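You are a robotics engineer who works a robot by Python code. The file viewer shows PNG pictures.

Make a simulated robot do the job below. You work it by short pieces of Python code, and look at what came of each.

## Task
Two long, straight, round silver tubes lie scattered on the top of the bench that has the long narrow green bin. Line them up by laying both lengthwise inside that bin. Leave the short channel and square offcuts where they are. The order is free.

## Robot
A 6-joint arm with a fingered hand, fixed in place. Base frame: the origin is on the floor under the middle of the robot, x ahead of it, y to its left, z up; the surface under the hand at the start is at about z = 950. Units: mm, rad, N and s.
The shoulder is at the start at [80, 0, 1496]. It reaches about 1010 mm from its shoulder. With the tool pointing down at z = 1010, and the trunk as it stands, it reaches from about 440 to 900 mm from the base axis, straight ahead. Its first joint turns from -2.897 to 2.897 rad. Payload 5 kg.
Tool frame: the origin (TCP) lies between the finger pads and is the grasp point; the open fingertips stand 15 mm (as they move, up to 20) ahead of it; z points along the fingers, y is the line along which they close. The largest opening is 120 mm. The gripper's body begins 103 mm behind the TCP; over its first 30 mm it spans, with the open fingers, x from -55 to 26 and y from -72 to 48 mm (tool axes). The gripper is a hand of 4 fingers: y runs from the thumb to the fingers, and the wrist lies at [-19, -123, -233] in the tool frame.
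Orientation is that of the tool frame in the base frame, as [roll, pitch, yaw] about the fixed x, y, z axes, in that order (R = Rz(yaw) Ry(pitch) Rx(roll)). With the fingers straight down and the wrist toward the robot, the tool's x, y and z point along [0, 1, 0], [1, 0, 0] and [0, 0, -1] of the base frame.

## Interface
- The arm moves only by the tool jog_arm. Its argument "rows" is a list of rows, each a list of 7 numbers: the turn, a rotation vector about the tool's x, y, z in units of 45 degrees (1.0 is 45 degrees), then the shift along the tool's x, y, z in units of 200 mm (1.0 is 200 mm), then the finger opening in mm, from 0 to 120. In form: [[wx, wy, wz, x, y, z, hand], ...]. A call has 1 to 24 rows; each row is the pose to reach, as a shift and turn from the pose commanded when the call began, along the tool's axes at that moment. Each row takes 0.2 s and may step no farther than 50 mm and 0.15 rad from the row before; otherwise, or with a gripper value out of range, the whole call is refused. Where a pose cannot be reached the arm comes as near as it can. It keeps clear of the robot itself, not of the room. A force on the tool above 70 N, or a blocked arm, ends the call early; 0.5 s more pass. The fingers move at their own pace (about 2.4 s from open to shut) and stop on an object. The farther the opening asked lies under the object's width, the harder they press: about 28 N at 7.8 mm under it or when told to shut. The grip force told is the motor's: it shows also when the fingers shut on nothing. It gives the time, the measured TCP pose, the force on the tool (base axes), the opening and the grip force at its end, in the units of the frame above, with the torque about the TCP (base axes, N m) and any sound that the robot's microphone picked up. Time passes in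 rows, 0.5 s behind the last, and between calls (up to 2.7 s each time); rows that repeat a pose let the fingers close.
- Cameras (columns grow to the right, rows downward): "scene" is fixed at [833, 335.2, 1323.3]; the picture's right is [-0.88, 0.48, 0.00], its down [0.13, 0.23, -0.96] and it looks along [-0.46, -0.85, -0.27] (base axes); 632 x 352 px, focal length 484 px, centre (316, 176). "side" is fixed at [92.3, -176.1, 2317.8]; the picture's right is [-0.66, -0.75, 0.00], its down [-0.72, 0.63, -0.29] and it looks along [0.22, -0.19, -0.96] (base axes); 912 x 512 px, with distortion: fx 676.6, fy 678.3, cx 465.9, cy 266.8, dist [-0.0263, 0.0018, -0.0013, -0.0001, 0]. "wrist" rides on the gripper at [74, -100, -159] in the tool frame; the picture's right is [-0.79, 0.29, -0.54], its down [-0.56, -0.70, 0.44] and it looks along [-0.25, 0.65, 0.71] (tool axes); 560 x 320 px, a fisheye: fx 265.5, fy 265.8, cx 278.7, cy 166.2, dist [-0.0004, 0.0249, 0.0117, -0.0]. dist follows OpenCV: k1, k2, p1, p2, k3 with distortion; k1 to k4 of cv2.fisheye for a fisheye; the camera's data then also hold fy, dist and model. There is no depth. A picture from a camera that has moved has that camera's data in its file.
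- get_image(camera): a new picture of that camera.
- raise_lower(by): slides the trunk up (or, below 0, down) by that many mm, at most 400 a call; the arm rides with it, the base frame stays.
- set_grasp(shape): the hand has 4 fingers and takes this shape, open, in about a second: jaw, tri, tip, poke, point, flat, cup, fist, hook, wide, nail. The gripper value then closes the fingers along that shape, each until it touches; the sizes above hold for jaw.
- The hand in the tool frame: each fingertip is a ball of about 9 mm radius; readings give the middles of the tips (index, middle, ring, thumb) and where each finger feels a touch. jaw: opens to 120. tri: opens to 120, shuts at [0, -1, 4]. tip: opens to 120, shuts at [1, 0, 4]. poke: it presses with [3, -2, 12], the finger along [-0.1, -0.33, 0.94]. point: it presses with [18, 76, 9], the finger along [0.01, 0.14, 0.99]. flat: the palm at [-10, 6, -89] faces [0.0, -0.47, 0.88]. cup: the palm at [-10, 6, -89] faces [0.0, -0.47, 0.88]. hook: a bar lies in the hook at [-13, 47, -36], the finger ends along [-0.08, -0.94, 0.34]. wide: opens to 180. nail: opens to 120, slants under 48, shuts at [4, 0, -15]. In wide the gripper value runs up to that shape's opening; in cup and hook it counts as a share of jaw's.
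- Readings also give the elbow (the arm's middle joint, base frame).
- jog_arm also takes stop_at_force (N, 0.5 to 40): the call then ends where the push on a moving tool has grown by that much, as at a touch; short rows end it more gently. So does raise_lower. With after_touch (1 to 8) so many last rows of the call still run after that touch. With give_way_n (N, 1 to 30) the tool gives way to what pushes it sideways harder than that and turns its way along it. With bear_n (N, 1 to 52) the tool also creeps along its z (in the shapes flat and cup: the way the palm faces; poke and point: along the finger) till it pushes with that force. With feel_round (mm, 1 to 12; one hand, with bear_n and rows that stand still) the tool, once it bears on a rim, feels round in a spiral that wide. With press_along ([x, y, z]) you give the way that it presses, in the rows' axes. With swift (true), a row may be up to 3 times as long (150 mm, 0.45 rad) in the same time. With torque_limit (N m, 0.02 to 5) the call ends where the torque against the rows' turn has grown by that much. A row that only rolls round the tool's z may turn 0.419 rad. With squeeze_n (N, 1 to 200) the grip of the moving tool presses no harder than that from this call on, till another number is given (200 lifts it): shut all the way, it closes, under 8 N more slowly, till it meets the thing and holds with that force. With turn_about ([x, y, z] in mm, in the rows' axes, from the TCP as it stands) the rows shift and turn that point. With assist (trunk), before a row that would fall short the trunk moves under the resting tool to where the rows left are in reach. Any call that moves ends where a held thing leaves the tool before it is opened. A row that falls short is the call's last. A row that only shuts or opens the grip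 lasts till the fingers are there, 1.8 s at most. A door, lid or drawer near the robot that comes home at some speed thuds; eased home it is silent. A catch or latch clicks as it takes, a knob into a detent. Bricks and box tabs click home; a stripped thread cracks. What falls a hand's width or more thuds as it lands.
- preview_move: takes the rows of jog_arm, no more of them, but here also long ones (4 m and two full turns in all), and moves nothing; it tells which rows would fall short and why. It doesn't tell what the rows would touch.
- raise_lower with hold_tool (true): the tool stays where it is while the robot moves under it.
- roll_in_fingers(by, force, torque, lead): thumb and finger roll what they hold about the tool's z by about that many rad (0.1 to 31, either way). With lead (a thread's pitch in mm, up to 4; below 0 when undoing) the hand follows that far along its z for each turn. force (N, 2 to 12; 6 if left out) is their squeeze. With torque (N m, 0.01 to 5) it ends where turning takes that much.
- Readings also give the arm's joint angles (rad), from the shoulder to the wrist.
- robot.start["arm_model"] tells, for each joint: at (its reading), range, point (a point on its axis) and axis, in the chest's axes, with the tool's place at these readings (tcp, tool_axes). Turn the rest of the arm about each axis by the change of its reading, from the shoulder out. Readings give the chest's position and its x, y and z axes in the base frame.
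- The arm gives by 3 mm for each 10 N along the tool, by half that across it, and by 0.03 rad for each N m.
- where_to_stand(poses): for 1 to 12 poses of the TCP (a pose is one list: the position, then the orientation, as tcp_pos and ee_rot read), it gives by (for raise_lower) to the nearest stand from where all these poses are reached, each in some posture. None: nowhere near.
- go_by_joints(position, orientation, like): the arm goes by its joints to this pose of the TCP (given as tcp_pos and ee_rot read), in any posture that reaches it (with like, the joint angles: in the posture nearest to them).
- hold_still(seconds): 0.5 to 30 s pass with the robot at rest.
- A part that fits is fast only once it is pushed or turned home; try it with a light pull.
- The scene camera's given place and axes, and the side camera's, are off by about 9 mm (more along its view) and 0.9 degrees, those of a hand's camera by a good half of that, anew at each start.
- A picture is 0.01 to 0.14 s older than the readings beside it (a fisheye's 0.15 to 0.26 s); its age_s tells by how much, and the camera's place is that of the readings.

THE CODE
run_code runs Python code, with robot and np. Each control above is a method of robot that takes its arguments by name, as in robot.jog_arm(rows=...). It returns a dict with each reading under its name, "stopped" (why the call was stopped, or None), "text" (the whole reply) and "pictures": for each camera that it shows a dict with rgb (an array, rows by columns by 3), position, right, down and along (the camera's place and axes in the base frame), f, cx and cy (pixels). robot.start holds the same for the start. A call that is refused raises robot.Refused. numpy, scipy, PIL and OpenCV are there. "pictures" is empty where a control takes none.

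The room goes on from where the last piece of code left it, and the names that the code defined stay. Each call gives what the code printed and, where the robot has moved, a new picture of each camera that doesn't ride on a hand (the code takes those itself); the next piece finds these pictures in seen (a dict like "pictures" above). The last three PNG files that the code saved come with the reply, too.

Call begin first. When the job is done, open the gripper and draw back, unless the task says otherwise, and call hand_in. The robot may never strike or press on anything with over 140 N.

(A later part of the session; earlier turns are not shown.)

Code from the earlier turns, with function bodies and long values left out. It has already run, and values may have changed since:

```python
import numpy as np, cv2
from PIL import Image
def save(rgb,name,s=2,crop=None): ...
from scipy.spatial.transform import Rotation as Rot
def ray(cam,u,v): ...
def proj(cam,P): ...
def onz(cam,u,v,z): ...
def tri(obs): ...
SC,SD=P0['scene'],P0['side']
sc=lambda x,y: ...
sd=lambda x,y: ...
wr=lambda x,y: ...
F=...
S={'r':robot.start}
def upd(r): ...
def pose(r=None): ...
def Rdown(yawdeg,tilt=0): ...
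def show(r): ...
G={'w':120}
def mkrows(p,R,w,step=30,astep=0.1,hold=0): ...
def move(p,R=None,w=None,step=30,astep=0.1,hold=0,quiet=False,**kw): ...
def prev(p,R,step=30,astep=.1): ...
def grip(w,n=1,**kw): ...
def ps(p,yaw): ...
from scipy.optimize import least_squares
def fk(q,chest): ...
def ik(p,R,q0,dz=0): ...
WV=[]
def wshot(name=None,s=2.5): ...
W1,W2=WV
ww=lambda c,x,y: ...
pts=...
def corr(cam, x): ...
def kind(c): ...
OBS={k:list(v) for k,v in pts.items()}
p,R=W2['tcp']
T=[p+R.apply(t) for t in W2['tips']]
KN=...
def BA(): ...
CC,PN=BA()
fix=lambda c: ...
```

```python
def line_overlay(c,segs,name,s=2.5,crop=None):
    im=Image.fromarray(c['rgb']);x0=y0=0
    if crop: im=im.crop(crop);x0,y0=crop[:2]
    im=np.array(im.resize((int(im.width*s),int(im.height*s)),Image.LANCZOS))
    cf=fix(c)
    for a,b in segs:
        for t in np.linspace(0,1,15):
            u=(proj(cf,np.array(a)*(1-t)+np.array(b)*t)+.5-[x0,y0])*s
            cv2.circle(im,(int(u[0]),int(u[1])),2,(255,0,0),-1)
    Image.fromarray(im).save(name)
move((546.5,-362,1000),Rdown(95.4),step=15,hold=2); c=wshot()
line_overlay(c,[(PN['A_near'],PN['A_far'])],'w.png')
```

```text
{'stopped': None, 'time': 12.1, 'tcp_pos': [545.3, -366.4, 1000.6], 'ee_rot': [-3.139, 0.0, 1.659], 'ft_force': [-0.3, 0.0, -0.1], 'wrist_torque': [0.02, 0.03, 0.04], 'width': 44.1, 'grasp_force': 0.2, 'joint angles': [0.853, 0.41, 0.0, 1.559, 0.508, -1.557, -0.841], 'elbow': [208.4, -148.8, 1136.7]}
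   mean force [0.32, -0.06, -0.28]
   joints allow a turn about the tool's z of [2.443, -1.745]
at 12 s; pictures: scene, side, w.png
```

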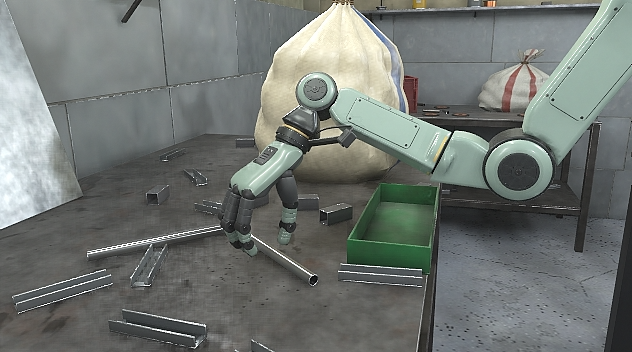

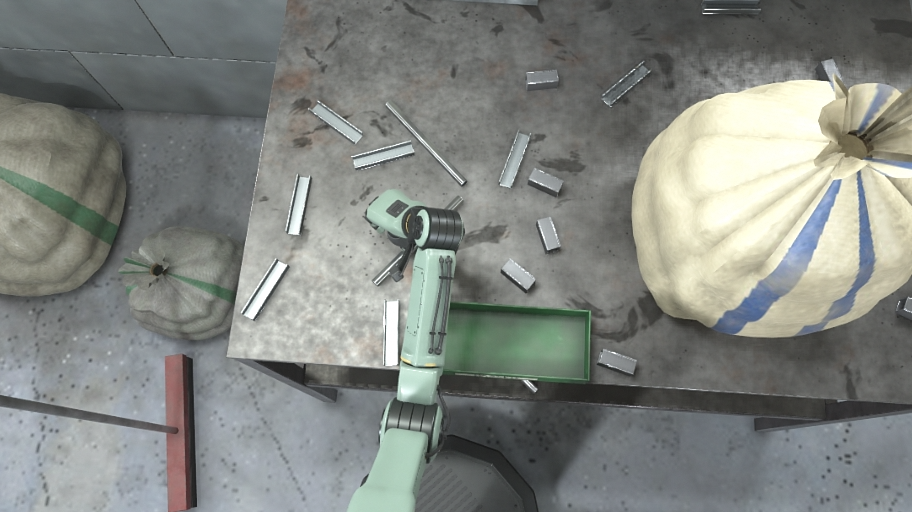

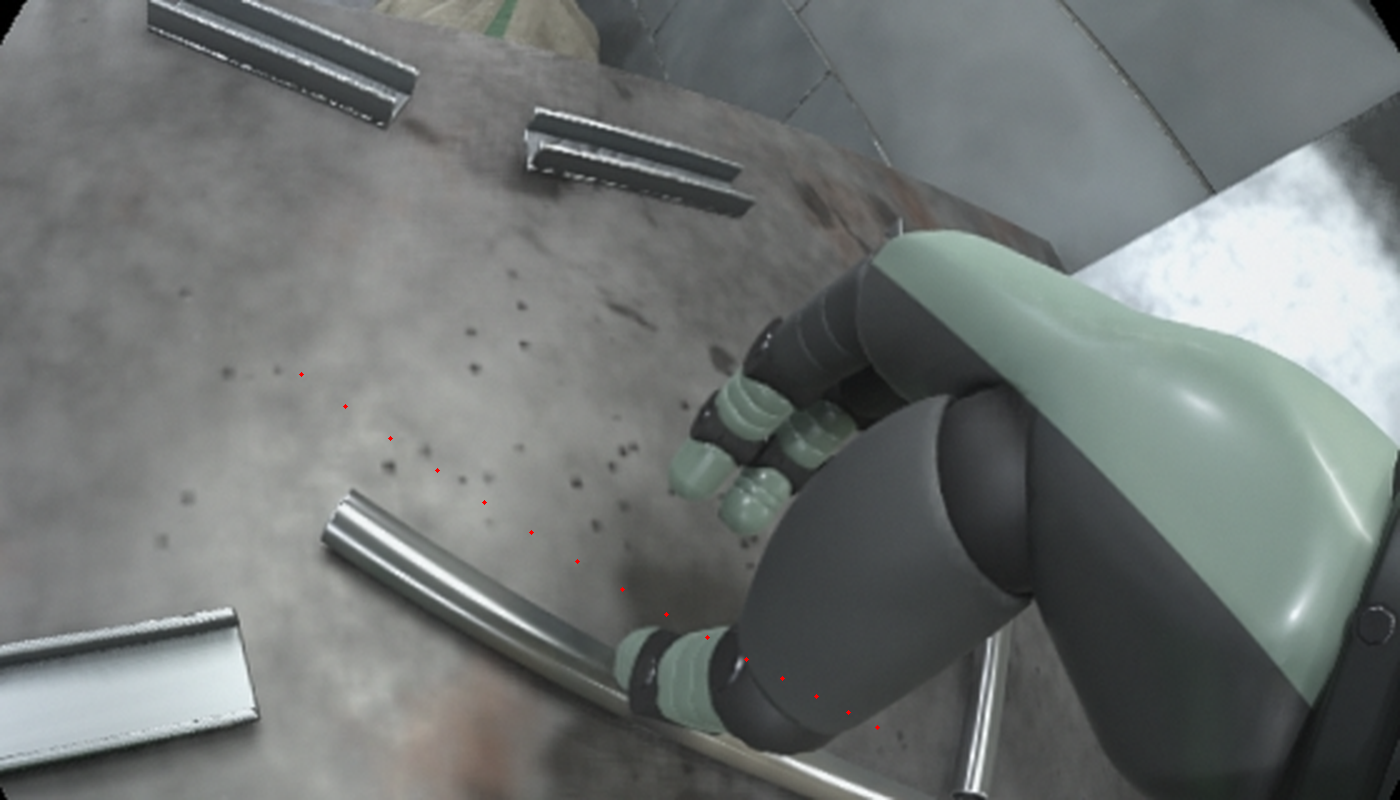

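```python
before=seen
move((520,-380,1080),Rdown(95.4),step=20,hold=2)
a=robot.get_image(camera='scene')['pictures']['scene']
upd(robot.hold_still(seconds=2))
b=robot.get_image(camera='scene')['pictures']['scene']
d=robot.get_image(camera='side')['pictures']['side']
c=wshot('w.png')
save(np.vstack([before['scene']['rgb'][200:330,180:380],a['rgb'][200:330,180:380],b['rgb'][200:330,180:380]]),'s.png',4)
save(d['rgb'],'d.png',4,(300,80,600,340))
```

```text
{'stopped': None, 'time': 13.6, 'tcp_pos': [518.2, -379.2, 1082.4], 'ee_rot': [3.139, 0.001, 1.668], 'ft_force': [-0.7, -0.1, -0.1], 'wrist_torque': [0.02, 0.03, 0.03], 'width': 44.1, 'grasp_force': 0.0, 'joint angles': [0.911, 0.471, 0.0, 1.716, 0.546, -1.77, -0.784], 'elbow': [214.6, -171.0, 1152.2]}
   mean force [-0.37, 0.51, 0.52]
   joints allow a turn about the tool's z of [2.094, -0.698]
at 16 s; pictures: scene, side, w.png, s.png, d.png
```

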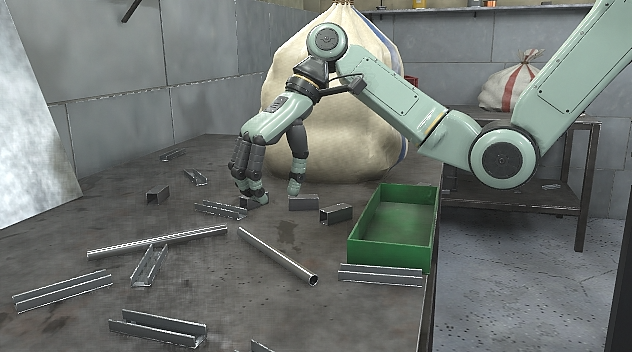

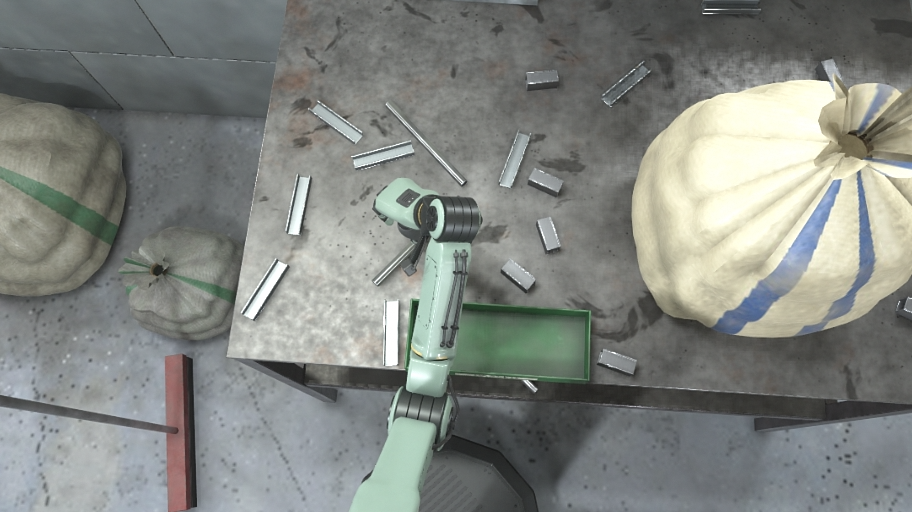

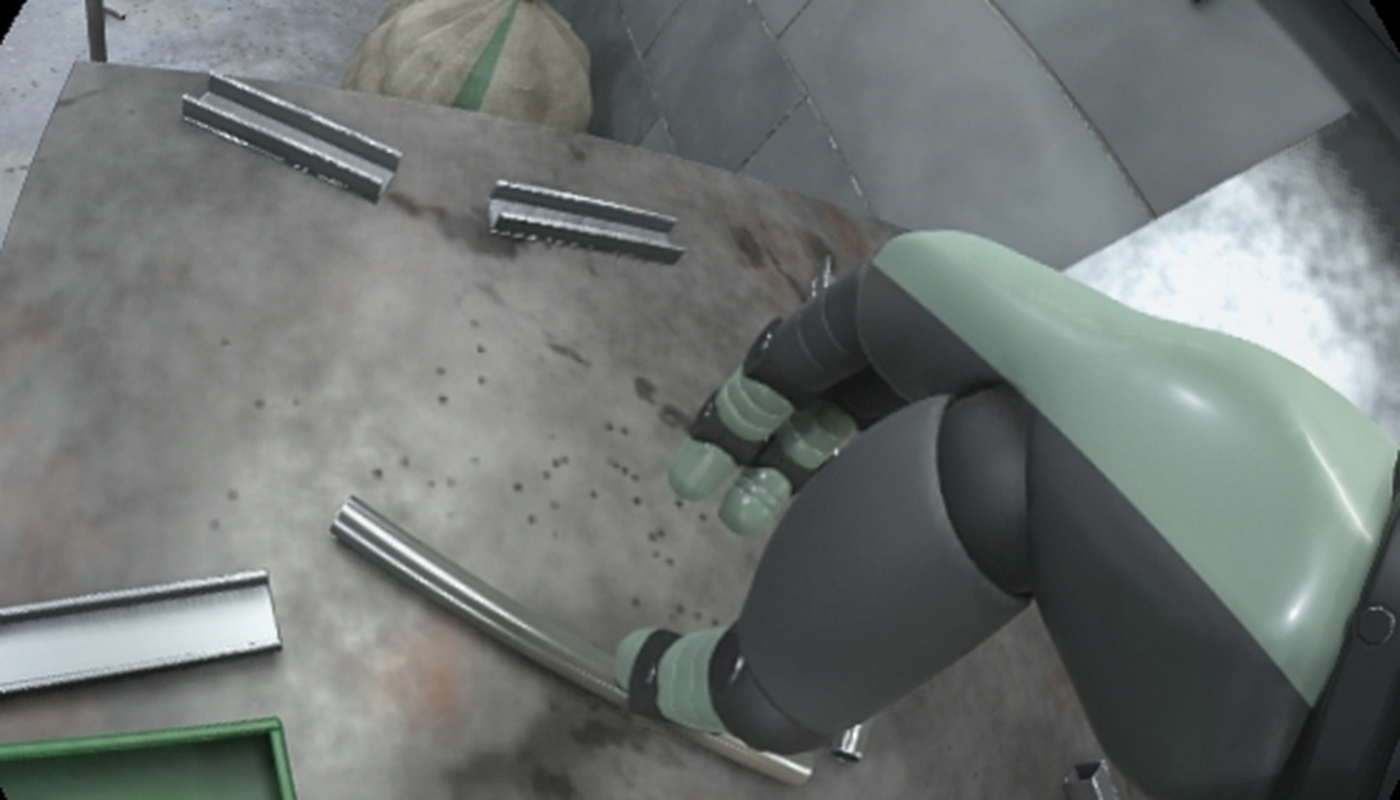

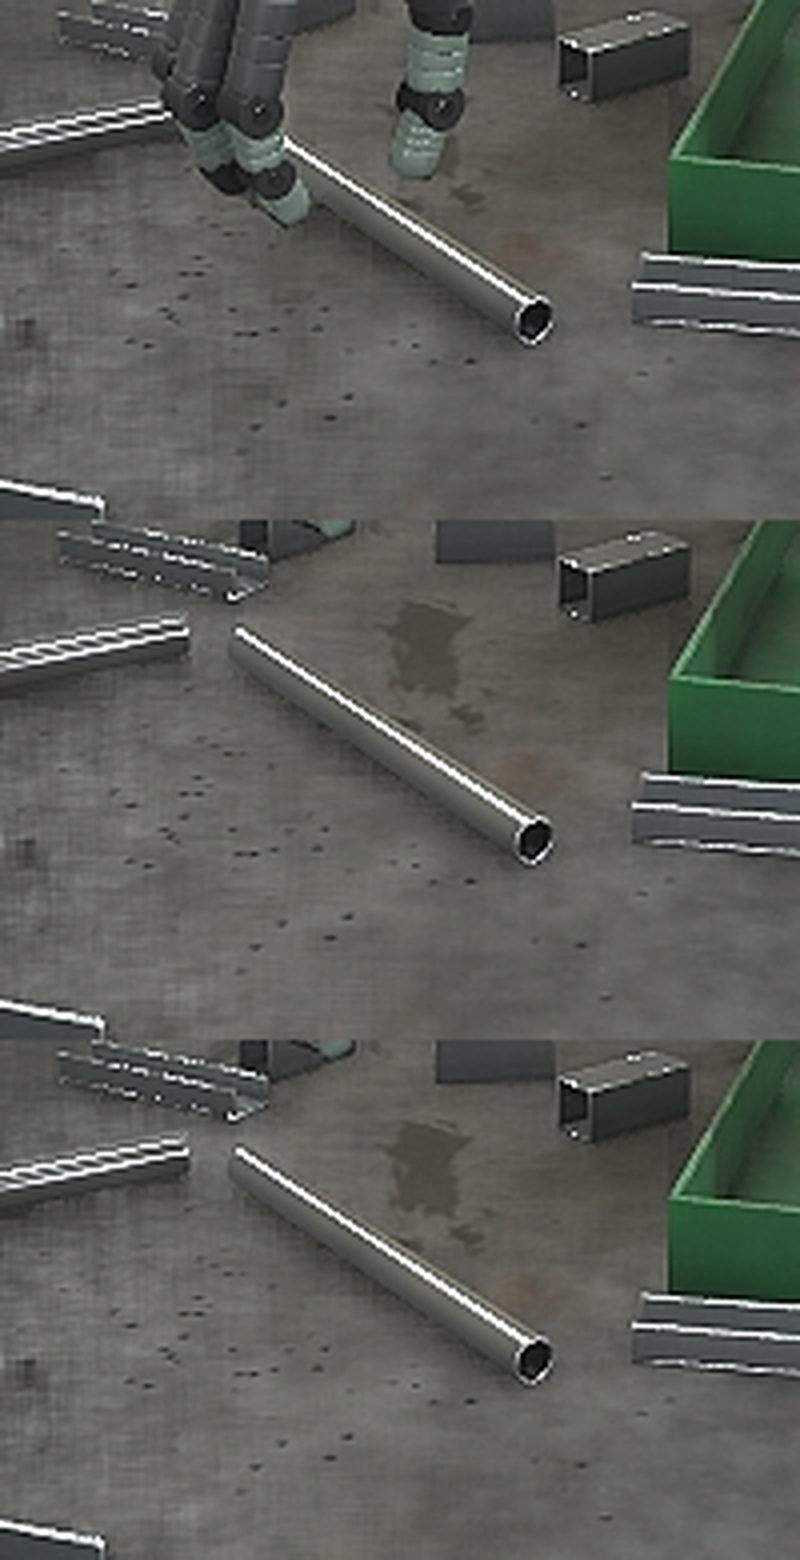

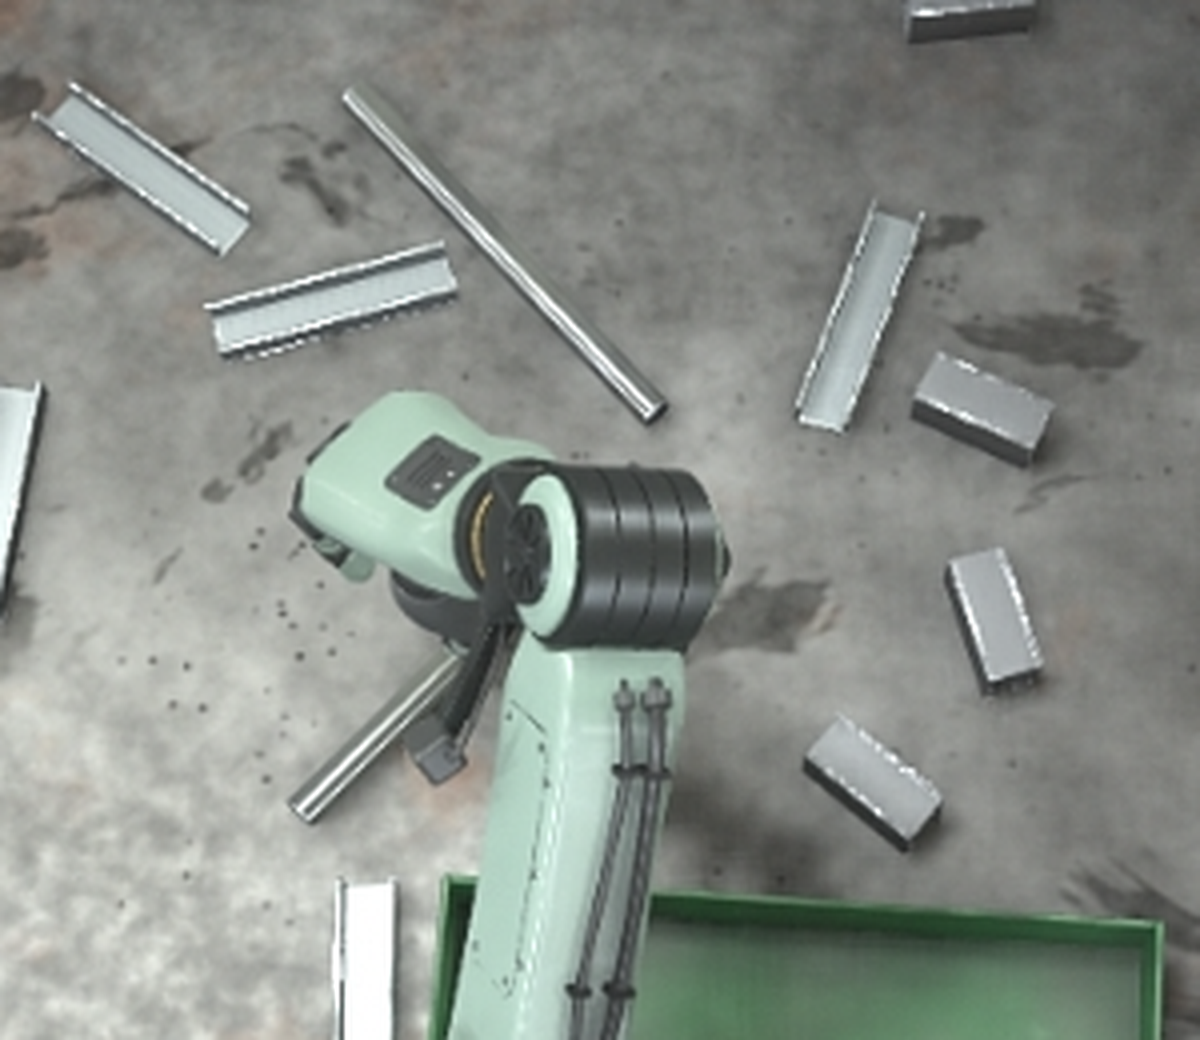

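```python
W3,W4=WV[2],WV[3]
sd4=lambda x,y:(SD,300+x/4-.5,80+y/4-.5)
OBS['A2_near']=[ww(W3,337,516),ww(W4,343,516),(SC,180+533/4-.5,200+321/4-.5),sd4(301,812)]
OBS['A2_far']=[ww(W4,808,773),(SC,180+238/4-.5,200+(642-520)/4-.5),(SD,461,199.5)]
OBS['s1']+=[ww(W3,228,372),ww(W4,260,403)]
OBS['s2']+=[ww(W3,471,331),ww(W4,441,371)]
OBS['s3']+=[ww(W3,476,369),ww(W4,443,399)]
OBS['s4']+=[ww(W3,521,306),ww(W4,481,349)]
OBS['s5']+=[ww(W3,524,345),ww(W4,482,380)]
OBS['B_1']+=[ww(W4,847,752),sd4(655,412)]
OBS['B_2']+=[sd4(352,92)]
OBS['binc']+=[ww(W4,279,719)]
OBS['chB1']=[sd4(443,243),sc(376,611)]
OBS['chB2']=[sd4(457,287),sc(418,611)]
CC,PN=BA()
```

```text
A_near [ 534.3 -233.7  962. ] [[0.3, 0.6], [-0.1, 0.5], [0.4, -0.8], [0.4, -0.2], [-0.6, 0.3]]
A_far [ 558.6 -493.3  962. ] [[0.7, 0.5], [-0.1, -0.6], [2.6, 0.2], [-0.3, -0.4]]
s1 [ 519.4 -212.6  955. ] [[-0.3, -0.2], [0.2, 0.7], [1.0, -0.0], [-0.5, -0.1], [-0.1, -0.2]]
s2 [ 596.1 -263.9  955.4] [[-0.2, -0.1], [-0.0, 0.4], [0.2, -0.1], [-0.0, 0.1], [0.0, -0.3]]
s3 [ 583.6 -275.2  956.7] [[-0.3, 0.3], [-0.1, 0.4], [0.4, -0.1], [-0.3, -0.3], [0.2, 0.0]]
s4 [ 623.4 -270.8  953.9] [[-0.1, -0.1], [-0.1, 0.7], [-0.2, -0.1], [0.2, -0.1], [0.1, -0.1]]
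s5 [ 609.7 -282.3  952.5] [[-0.3, 0.1], [0.2, 0.5], [0.1, -0.1], [-0.1, -0.1], [0.1, -0.1]]
s6 [ 629.  -422.8  955.7] [[-0.3, 0.1], [0.1, 0.5], [0.1, -0.5]]
binc [ 420.1 -308.4 1002.2] [[0.5, -0.5], [0.1, 0.6], [-0.3, -0.2], [0.1, -0.1], [-0.8, -0.1]]
ch [ 460.3 -271.1  979.9] [[-1.9, -0.5], [-0.6, -0.5], [0.2, 0.8], [0.6, -1.0], [-1.9, 0.8]]
B_1 [ 554.2 -562.3  960.6] [[-1.5, -0.5], [0.1, 0.2], [0.3, -0.3], [-0.4, 0.2], [0.2, 0.7]]
B_2 [ 813.1 -558.7  963.9] [[-0.3, -0.1], [0.1, 0.2], [0.7, 0.3], [-0.4, 0.7]]
bin_c2 [ 319.3 -210.8 1000.4] [[0.5, 0.1], [0.0, -0.6]]
bin_c3 [ 167.5 -563.4 1000.6] [[-0.4, -0.1], [0.0, 0.3]]
bin_c4 [  70.4 -465.6 1002.5] [[0.3, 0.1], [0.0, -0.3]]
tablecorner [583.3  44.9 956.2] [[0.1, -0.0], [-0.7, 0.1], [0.5, -0.1]]
A2_near [ 505.5 -275.3  961.9] [[1.0, 1.2], [-0.5, -2.5], [0.2, -0.1], [-0.9, 0.6]]
A2_far [ 531.5 -538.5  961.8] [[-0.5, -0.6], [0.9, -0.1], [0.9, -2.5]]
chB1 [ 706.6 -538.8  968. ] [[-0.1, -0.3], [0.2, 0.1]]
chB2 [ 679.7 -527.2  967.1] [[0.1, 0.5], [-0.4, -0.1]]
[-0.5 -0.7]
[0.1 0.2]
[0.5 0.1]
[-1.1  0.4]
[0.3 0.2]
[[ 4.2 -4.2  3.1]
 [-1.1 -3.3  6.4]
 [ 0.7  1.3 -7.6]] [[ 0.  -0.3 -0.3]
 [-0.1 -0.3 -0.7]
 [ 0.2  0.1  0.6]]
at 16 s; pictures: none, as the robot has not moved
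```

```python
move((518.3,-404.5,1020),Rdown(95.6),step=15,hold=2)
move((518.3,-404.5,993),Rdown(95.6),step=8,hold=2); c=wshot()
line_overlay(c,[(PN['A2_near'],PN['A2_far'])],'w.png')
```

```text
{'stopped': None, 'time': 17.2, 'tcp_pos': [520.0, -402.9, 1018.6], 'ee_rot': [3.14, 0.001, 1.668], 'ft_force': [0.5, 0.7, -0.5], 'wrist_torque': [0.01, 0.01, 0.0], 'width': 44.1, 'grasp_force': 0.1, 'joint angles': [0.935, 0.454, 0.0, 1.541, 0.545, -1.62, -0.901], 'elbow': [209.0, -172.4, 1147.5]}
   mean force [0.08, -0.13, -0.18]
   joints allow a turn about the tool's z of [2.443, -1.571]
{'stopped': None, 'time': 18.8, 'tcp_pos': [518.5, -405.3, 995.1], 'ee_rot': [3.14, 0.001, 1.668], 'ft_force': [-0.4, 0.5, -0.8], 'wrist_torque': [-0.01, -0.01, -0.01], 'width': 44.1, 'grasp_force': 0.0, 'joint angles': [0.942, 0.44, 0.0, 1.492, 0.545, -1.567, -0.939], 'elbow': [201.1, -169.3, 1143.0]}
   mean force [0.2, 0.03, 0.06]
   joints allow a turn about the tool's z of [2.618, -1.396]
at 19 s; pictures: scene, side, w.png
```

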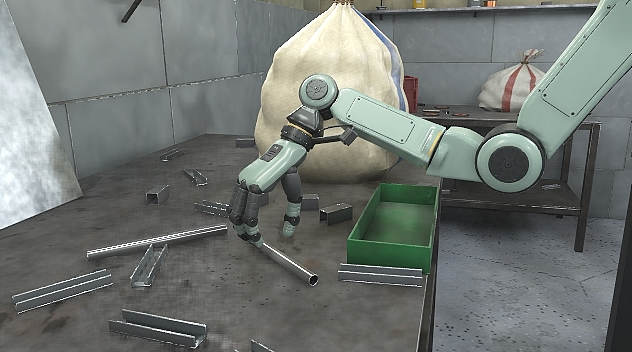

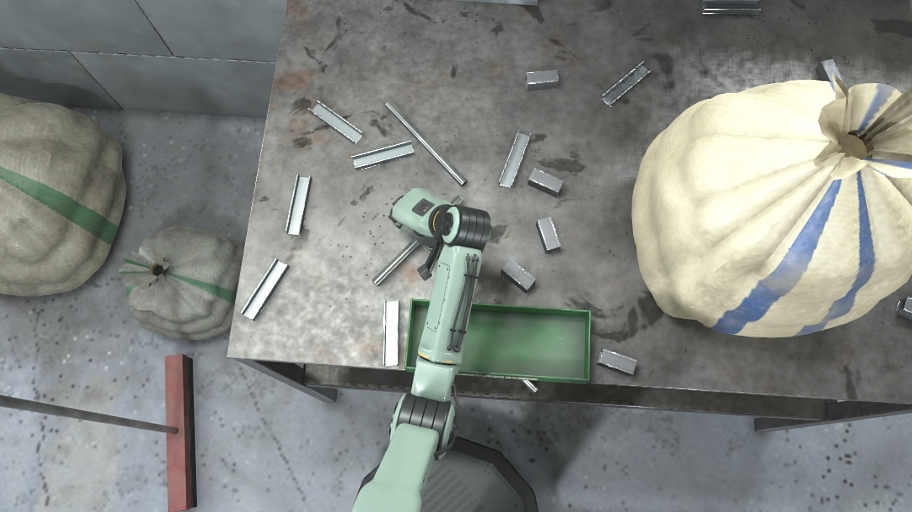

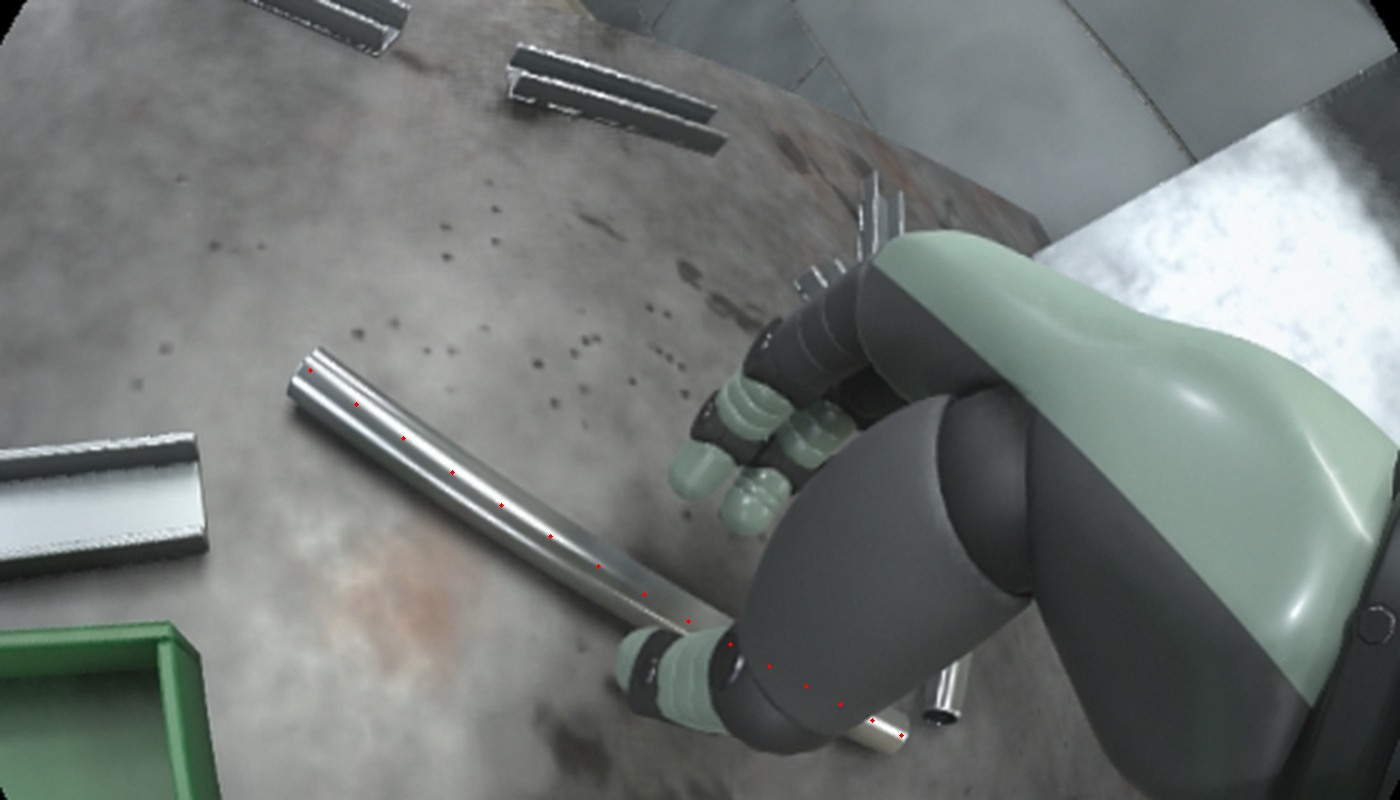

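```python
r=move((518.3,-405,958),Rdown(95.6),step=2,stop_at_force=3); print(r['text'])
c=wshot()
line_overlay(c,[(PN['A2_near'],PN['A2_far'])],'w.png')
save(robot.get_image(camera='scene')['pictures']['scene']['rgb'],'s.png',6,(200,190,340,300))
```

```text
{'stopped': "stopped in row 17: the force on the tool changed by as much as was asked; the commanded pose now lies on the row's line, as far along as the tool got", 'time': 22.8, 'tcp_pos': [517.5, -405.3, 965.3], 'ee_rot': [3.14, 0.001, 1.668], 'ft_force': [-0.3, 0.0, -0.2], 'wrist_torque': [0.01, 0.01, 0.0], 'width': 45.7, 'grasp_force': 0.0, 'joint angles': [0.942, 0.422, 0.0, 1.433, 0.546, -1.501, -0.979], 'elbow': [198.7, -164.8, 1139.5]}
   joints allow a turn about the tool's z of [3.316, -1.222]
   stopped in row 17 the force on the tool changed by as much as was asked; the commanded pose now lies on the row's line, as far along as the tool got
time: 22.8
tcp_pos: [517.5, -405.3, 965.3]
ee_rot: [3.14, 0.001, 1.668]
ft_force: [-0.3, 0.0, -0.2]
wrist_torque: [0.01, 0.01, 0.0]
width: 45.7
grasp_force: 0.0
shape: jaw
fingertips: [[8.1, 30.1, 5.6], [-14.4, 31.5, 4.4], [-34.6, 32.5, 0.5], [0.3, -33.7, 3.2]]
joint angles: [0.942, 0.422, 0.0, 1.433, 0.546, -1.501, -0.979]
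elbow: [198.7, -164.8, 1139.5]
joints allow a turn about the tool's z of: [3.316, -1.222]
trunk travel left (down, up): [-775.0, 65.0]
chest position: [-0.8, -0.6, 1495.6]
chest axes: [[1.0, 0.0, 0.0001], [0.0, 1.0, 0.0001], [-0.0001, -0.0001, 1.0]]
stopped in row 17: the force on the tool changed by as much as was asked; the commanded pose now lies on the row's line, as far along as the tool got
at 23 s; pictures: scene, side, w.png, s.png
```

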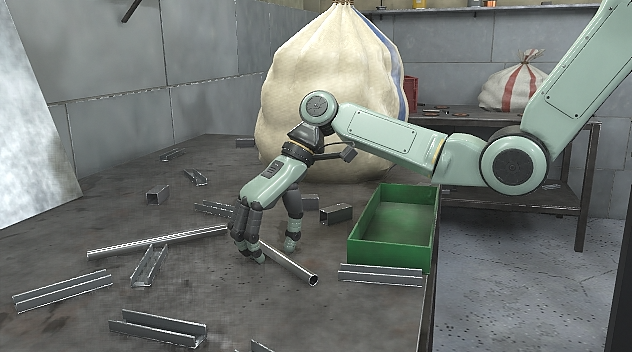

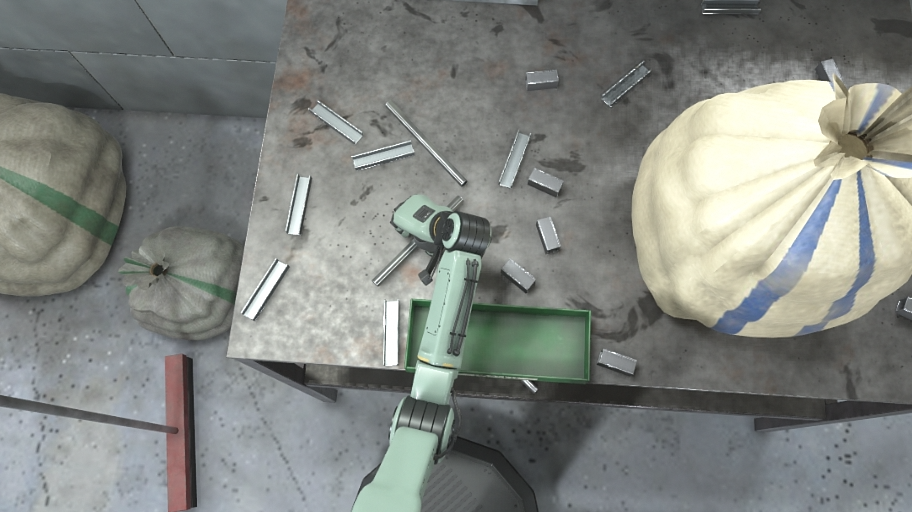

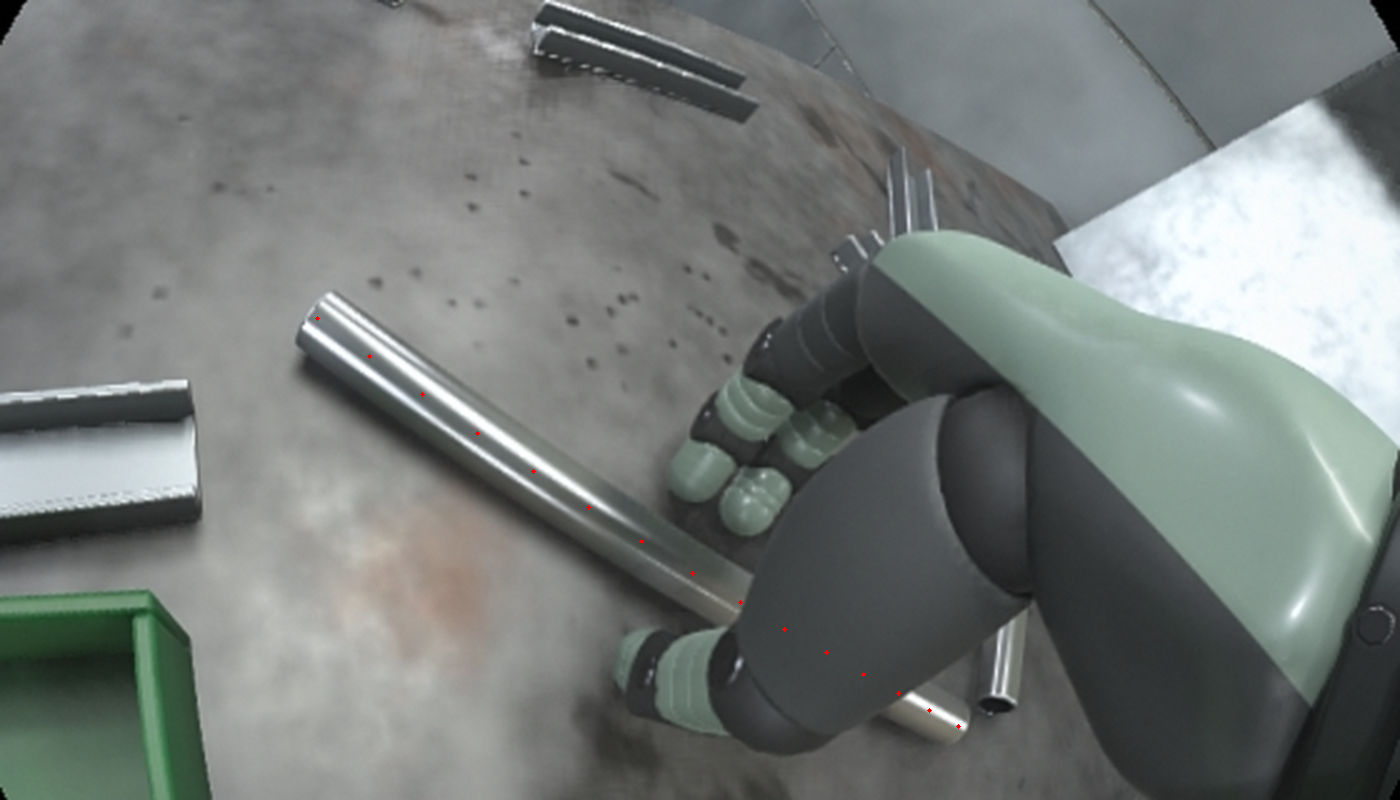

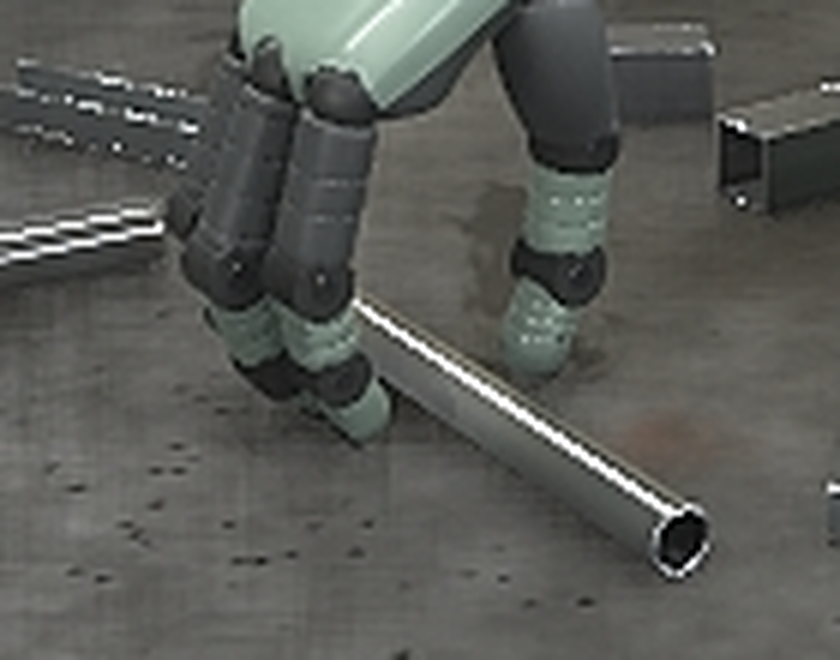

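```python
def look(crop=(200,190,340,300),s=6):
    c=wshot('w.png',2)
    save(robot.get_image(camera='scene')['pictures']['scene']['rgb'],'s.png',s,crop)
    return c
G['w']=0
r=upd(robot.jog_arm(rows=[[0,0,0,0,0,0,w_] for w_ in (36,28,22,16,0,0,0)],squeeze_n=12)); print(r['text'])
look();
```

```text
time: 25.7
tcp_pos: [517.7, -405.3, 965.5]
ee_rot: [-3.141, 0.0, 1.671]
ft_force: [0.0, 0.1, 0.9]
mean force: [0.0, -0.05, 0.46]
wrist_torque: [-0.01, -0.02, 0.07]
width: 19.8
grasp_force: 11.9
shape: jaw
fingertips: [[7.9, 18.4, 4.1], [-14.1, 19.2, 4.0], [-36.8, 18.9, 1.2], [0.0, -15.8, 2.0]]
touch: [[7.6, 11.3, 4.0], [-14.7, 10.4, 4.2], [-36.2, 12.4, 1.5], [0.3, -7.9, 2.0]]
joint angles: [0.941, 0.422, 0.0, 1.433, 0.548, -1.503, -0.979]
elbow: [198.2, -162.3, 1140.1]
joints allow a turn about the tool's z of: [3.316, -1.222]
trunk travel left (down, up): [-775.0, 65.0]
chest position: [-0.7, -0.6, 1495.6]
chest axes: [[1.0, 0.0, 0.0], [0.0, 1.0, 0.0001], [0.0, -0.0001, 1.0]]
at 26 s; pictures: scene, side, w.png, s.png
```

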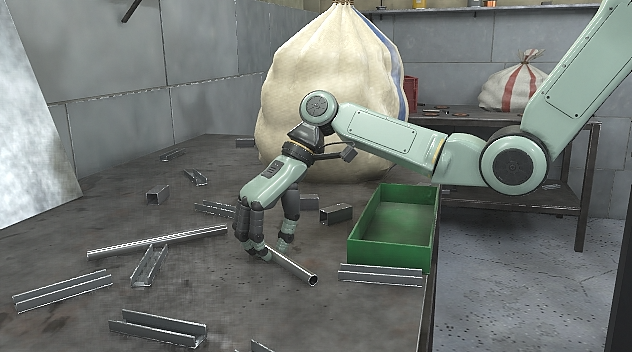

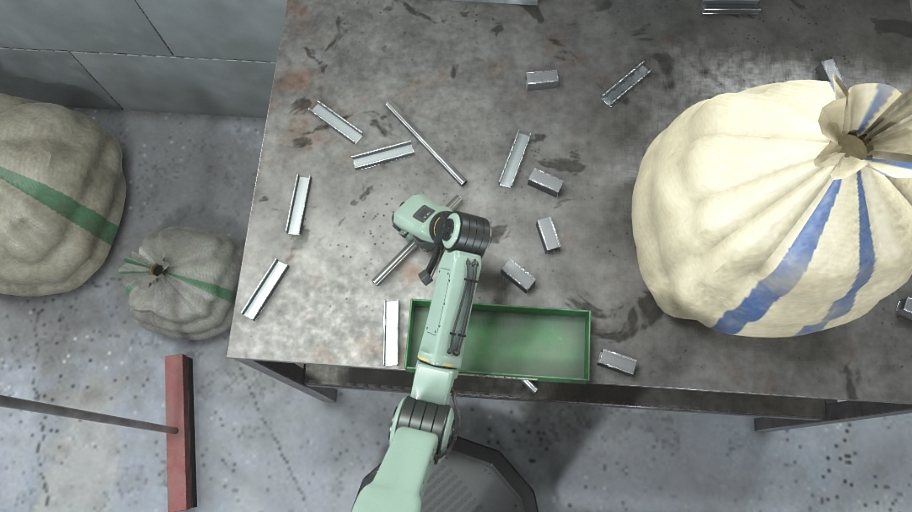

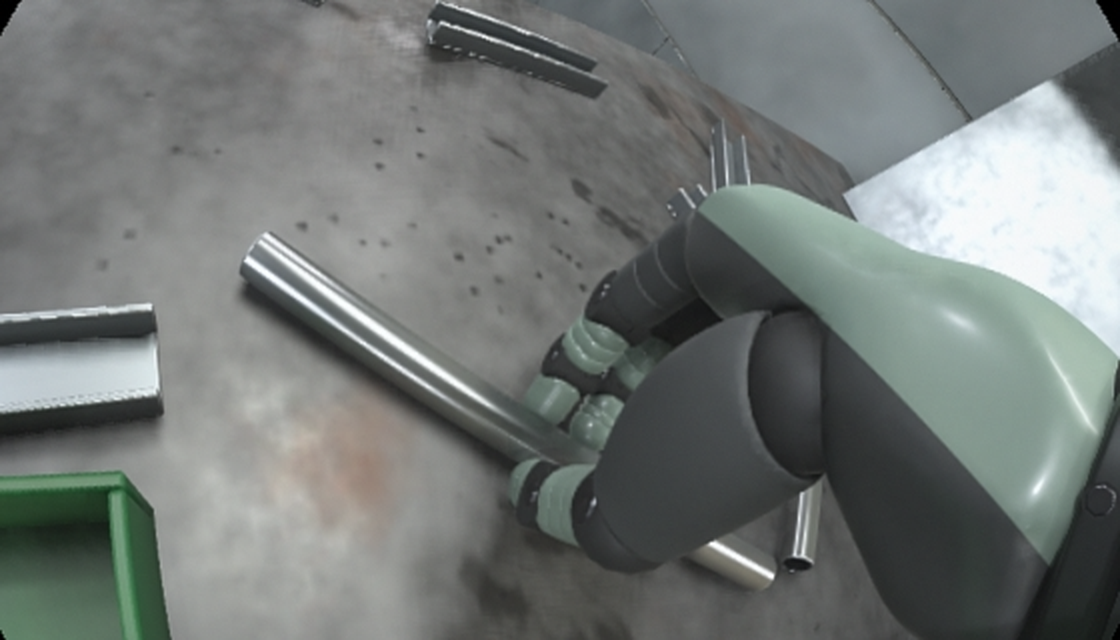

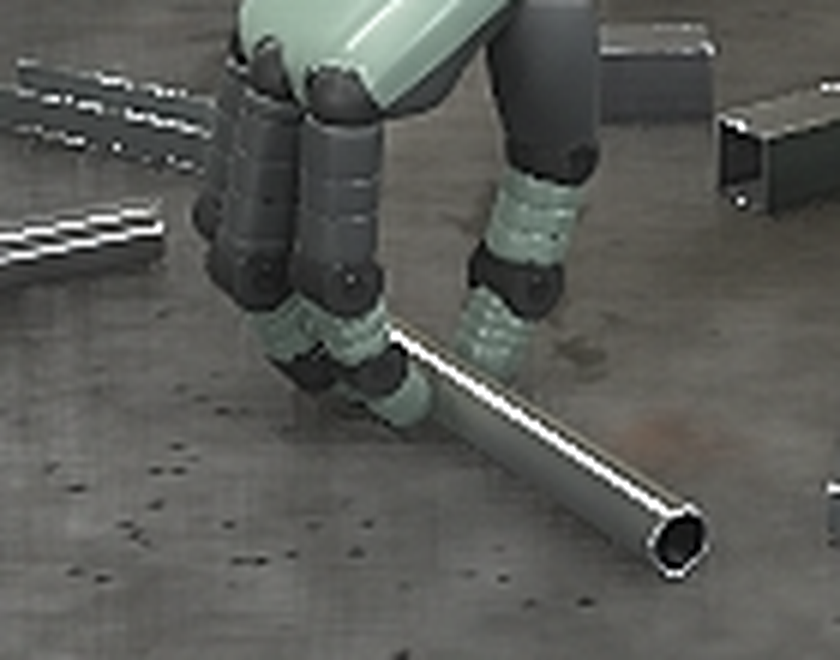

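```python
p,R=pose()
r=move(p+[0,0,20],R,step=3,hold=4,quiet=True); print(r['text'])
look();
```

```text
time: 28.2
tcp_pos: [517.8, -405.8, 984.6]
ee_rot: [-3.141, 0.002, 1.669]
ft_force: [0.3, -0.4, -1.3]
mean force: [0.01, -0.05, -1.44]
wrist_torque: [0.03, -0.01, -0.04]
width: 16.5
grasp_force: 12.1
shape: jaw
fingertips: [[7.0, 18.1, 5.3], [-14.1, 19.2, 4.0], [-36.0, 16.8, -0.2], [-0.2, -14.9, 3.2]]
touch: [[7.0, 12.1, 5.0], [-14.2, 10.7, 3.6], [-36.0, 10.8, 4.5], [0.8, -8.4, 2.5]]
joint angles: [0.942, 0.433, 0.0, 1.475, 0.545, -1.546, -0.951]
elbow: [199.4, -165.4, 1144.3]
joints allow a turn about the tool's z of: [2.793, -1.396]
trunk travel left (down, up): [-775.0, 65.0]
chest position: [-0.4, -0.8, 1495.6]
chest axes: [[1.0, 0.0, -0.0002], [0.0, 1.0, 0.0002], [0.0002, -0.0002, 1.0]]
at 28 s; pictures: scene, side, w.png, s.png
```

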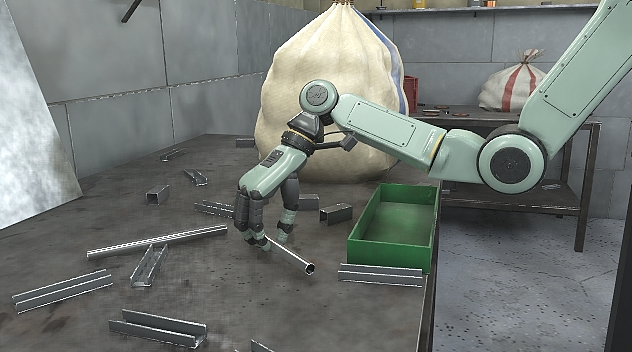

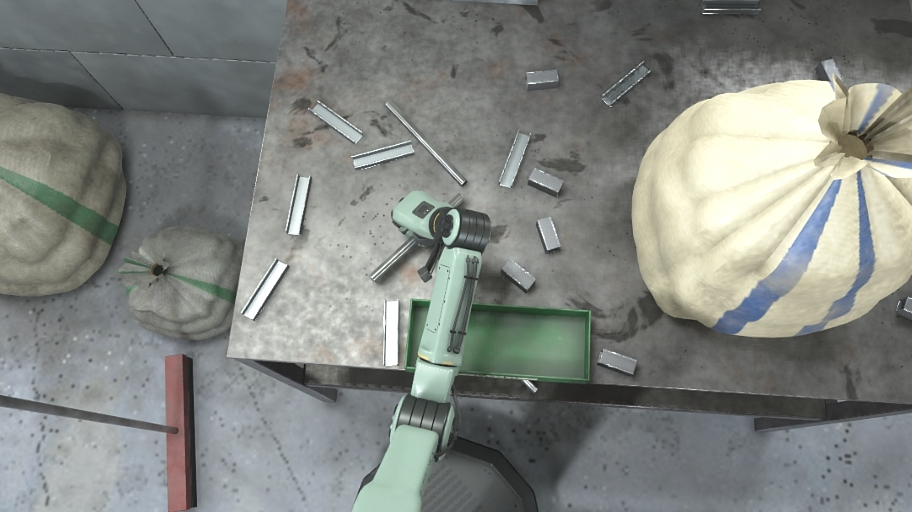

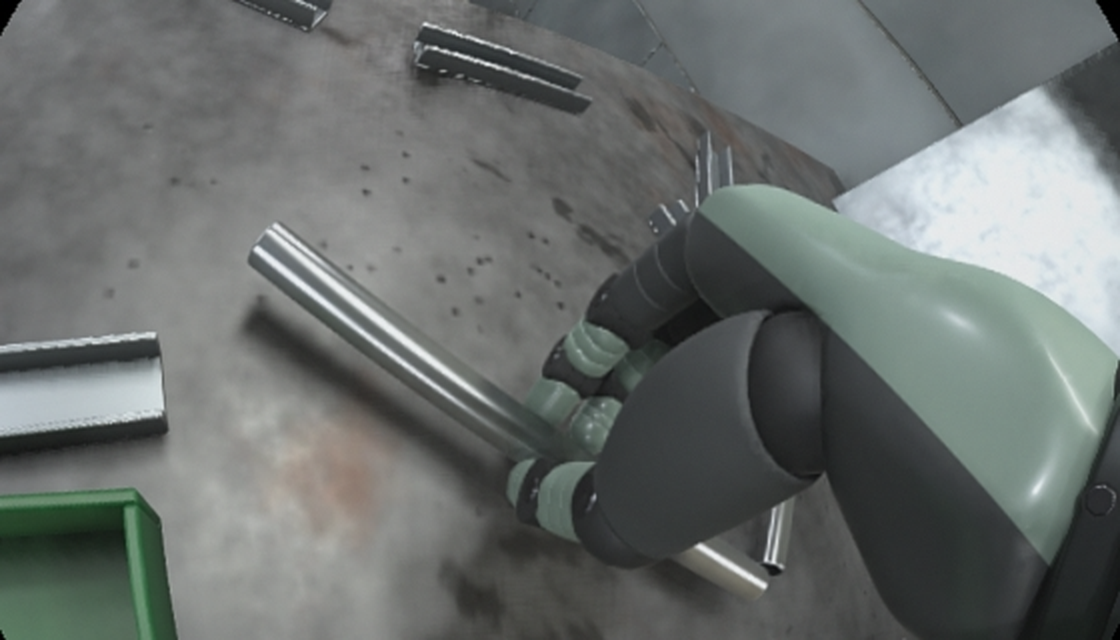

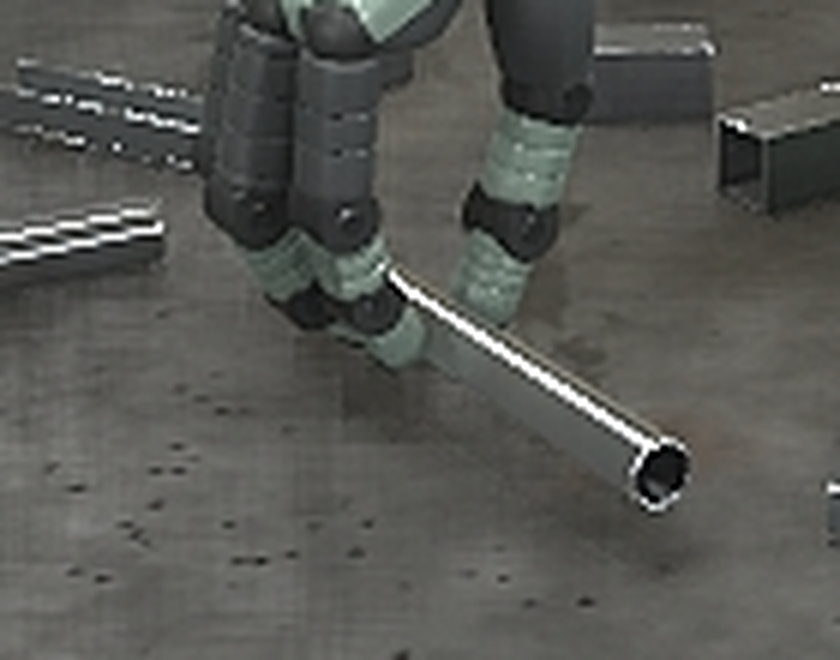

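```python
c=WV[-1];p,R=c['tcp']
s6=lambda x,y:(fix(SC),200+x/6-.5,190+y/6-.5)
w2=lambda x,y:(fix(c),x/2-.5,y/2-.5)
for k,o in {'idxPIP':[s6(348,216),w2(604,290)],'idxDIP':[s6(381,313),w2(557,357)],'thIP':[s6(530,234),w2(534,490)],'thMCP':[s6(576,97),w2(590,503)],'tube_near':[s6(660,472),w2(263,243)]}.items():
    P,e=tri(o);print(k,R.inv().apply(P-p),e)
p,R=pose()
r=move([p[0],p[1],1050],R,step=6,hold=4,quiet=True); print(r['text'])
look((200,140,340,290),5);
```

```text
idxPIP [ 22.4  39.7 -44.4] [0.1, 0.1]
idxDIP [ 18.   29.2 -11.7] [1.3, 1.3]
thIP [ 10.8 -26.4 -20.2] [0.4, 0.4]
thMCP [ 14.  -41.8 -61.2] [0.2, 0.2]
tube_near [129.9   5.9   1.4] [0.2, 0.2]
time: 31.3
tcp_pos: [517.5, -404.3, 1051.1]
ee_rot: [-3.141, 0.002, 1.669]
ft_force: [-1.0, 0.4, -1.5]
mean force: [-0.28, 0.06, -1.37]
wrist_torque: [0.01, 0.02, 0.03]
width: 16.4
grasp_force: 12.2
shape: jaw
fingertips: [[7.0, 18.1, 5.3], [-14.1, 19.2, 4.0], [-36.0, 16.8, -0.2], [-0.2, -14.9, 3.2]]
touch: [[7.0, 12.0, 5.2], [-14.0, 10.8, 4.1], [-36.4, 11.1, 5.8], [-0.6, -6.9, 3.1]]
joint angles: [0.942, 0.482, 0.0, 1.595, 0.55, -1.691, -0.864]
elbow: [212.4, -179.8, 1153.5]
joints allow a turn about the tool's z of: [2.269, -0.873]
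trunk travel left (down, up): [-775.0, 65.0]
chest position: [-0.5, -0.8, 1495.6]
chest axes: [[1.0, 0.0, -0.0002], [0.0, 1.0, 0.0003], [0.0002, -0.0003, 1.0]]
at 31 s; pictures: scene, side, w.png, s.png
```

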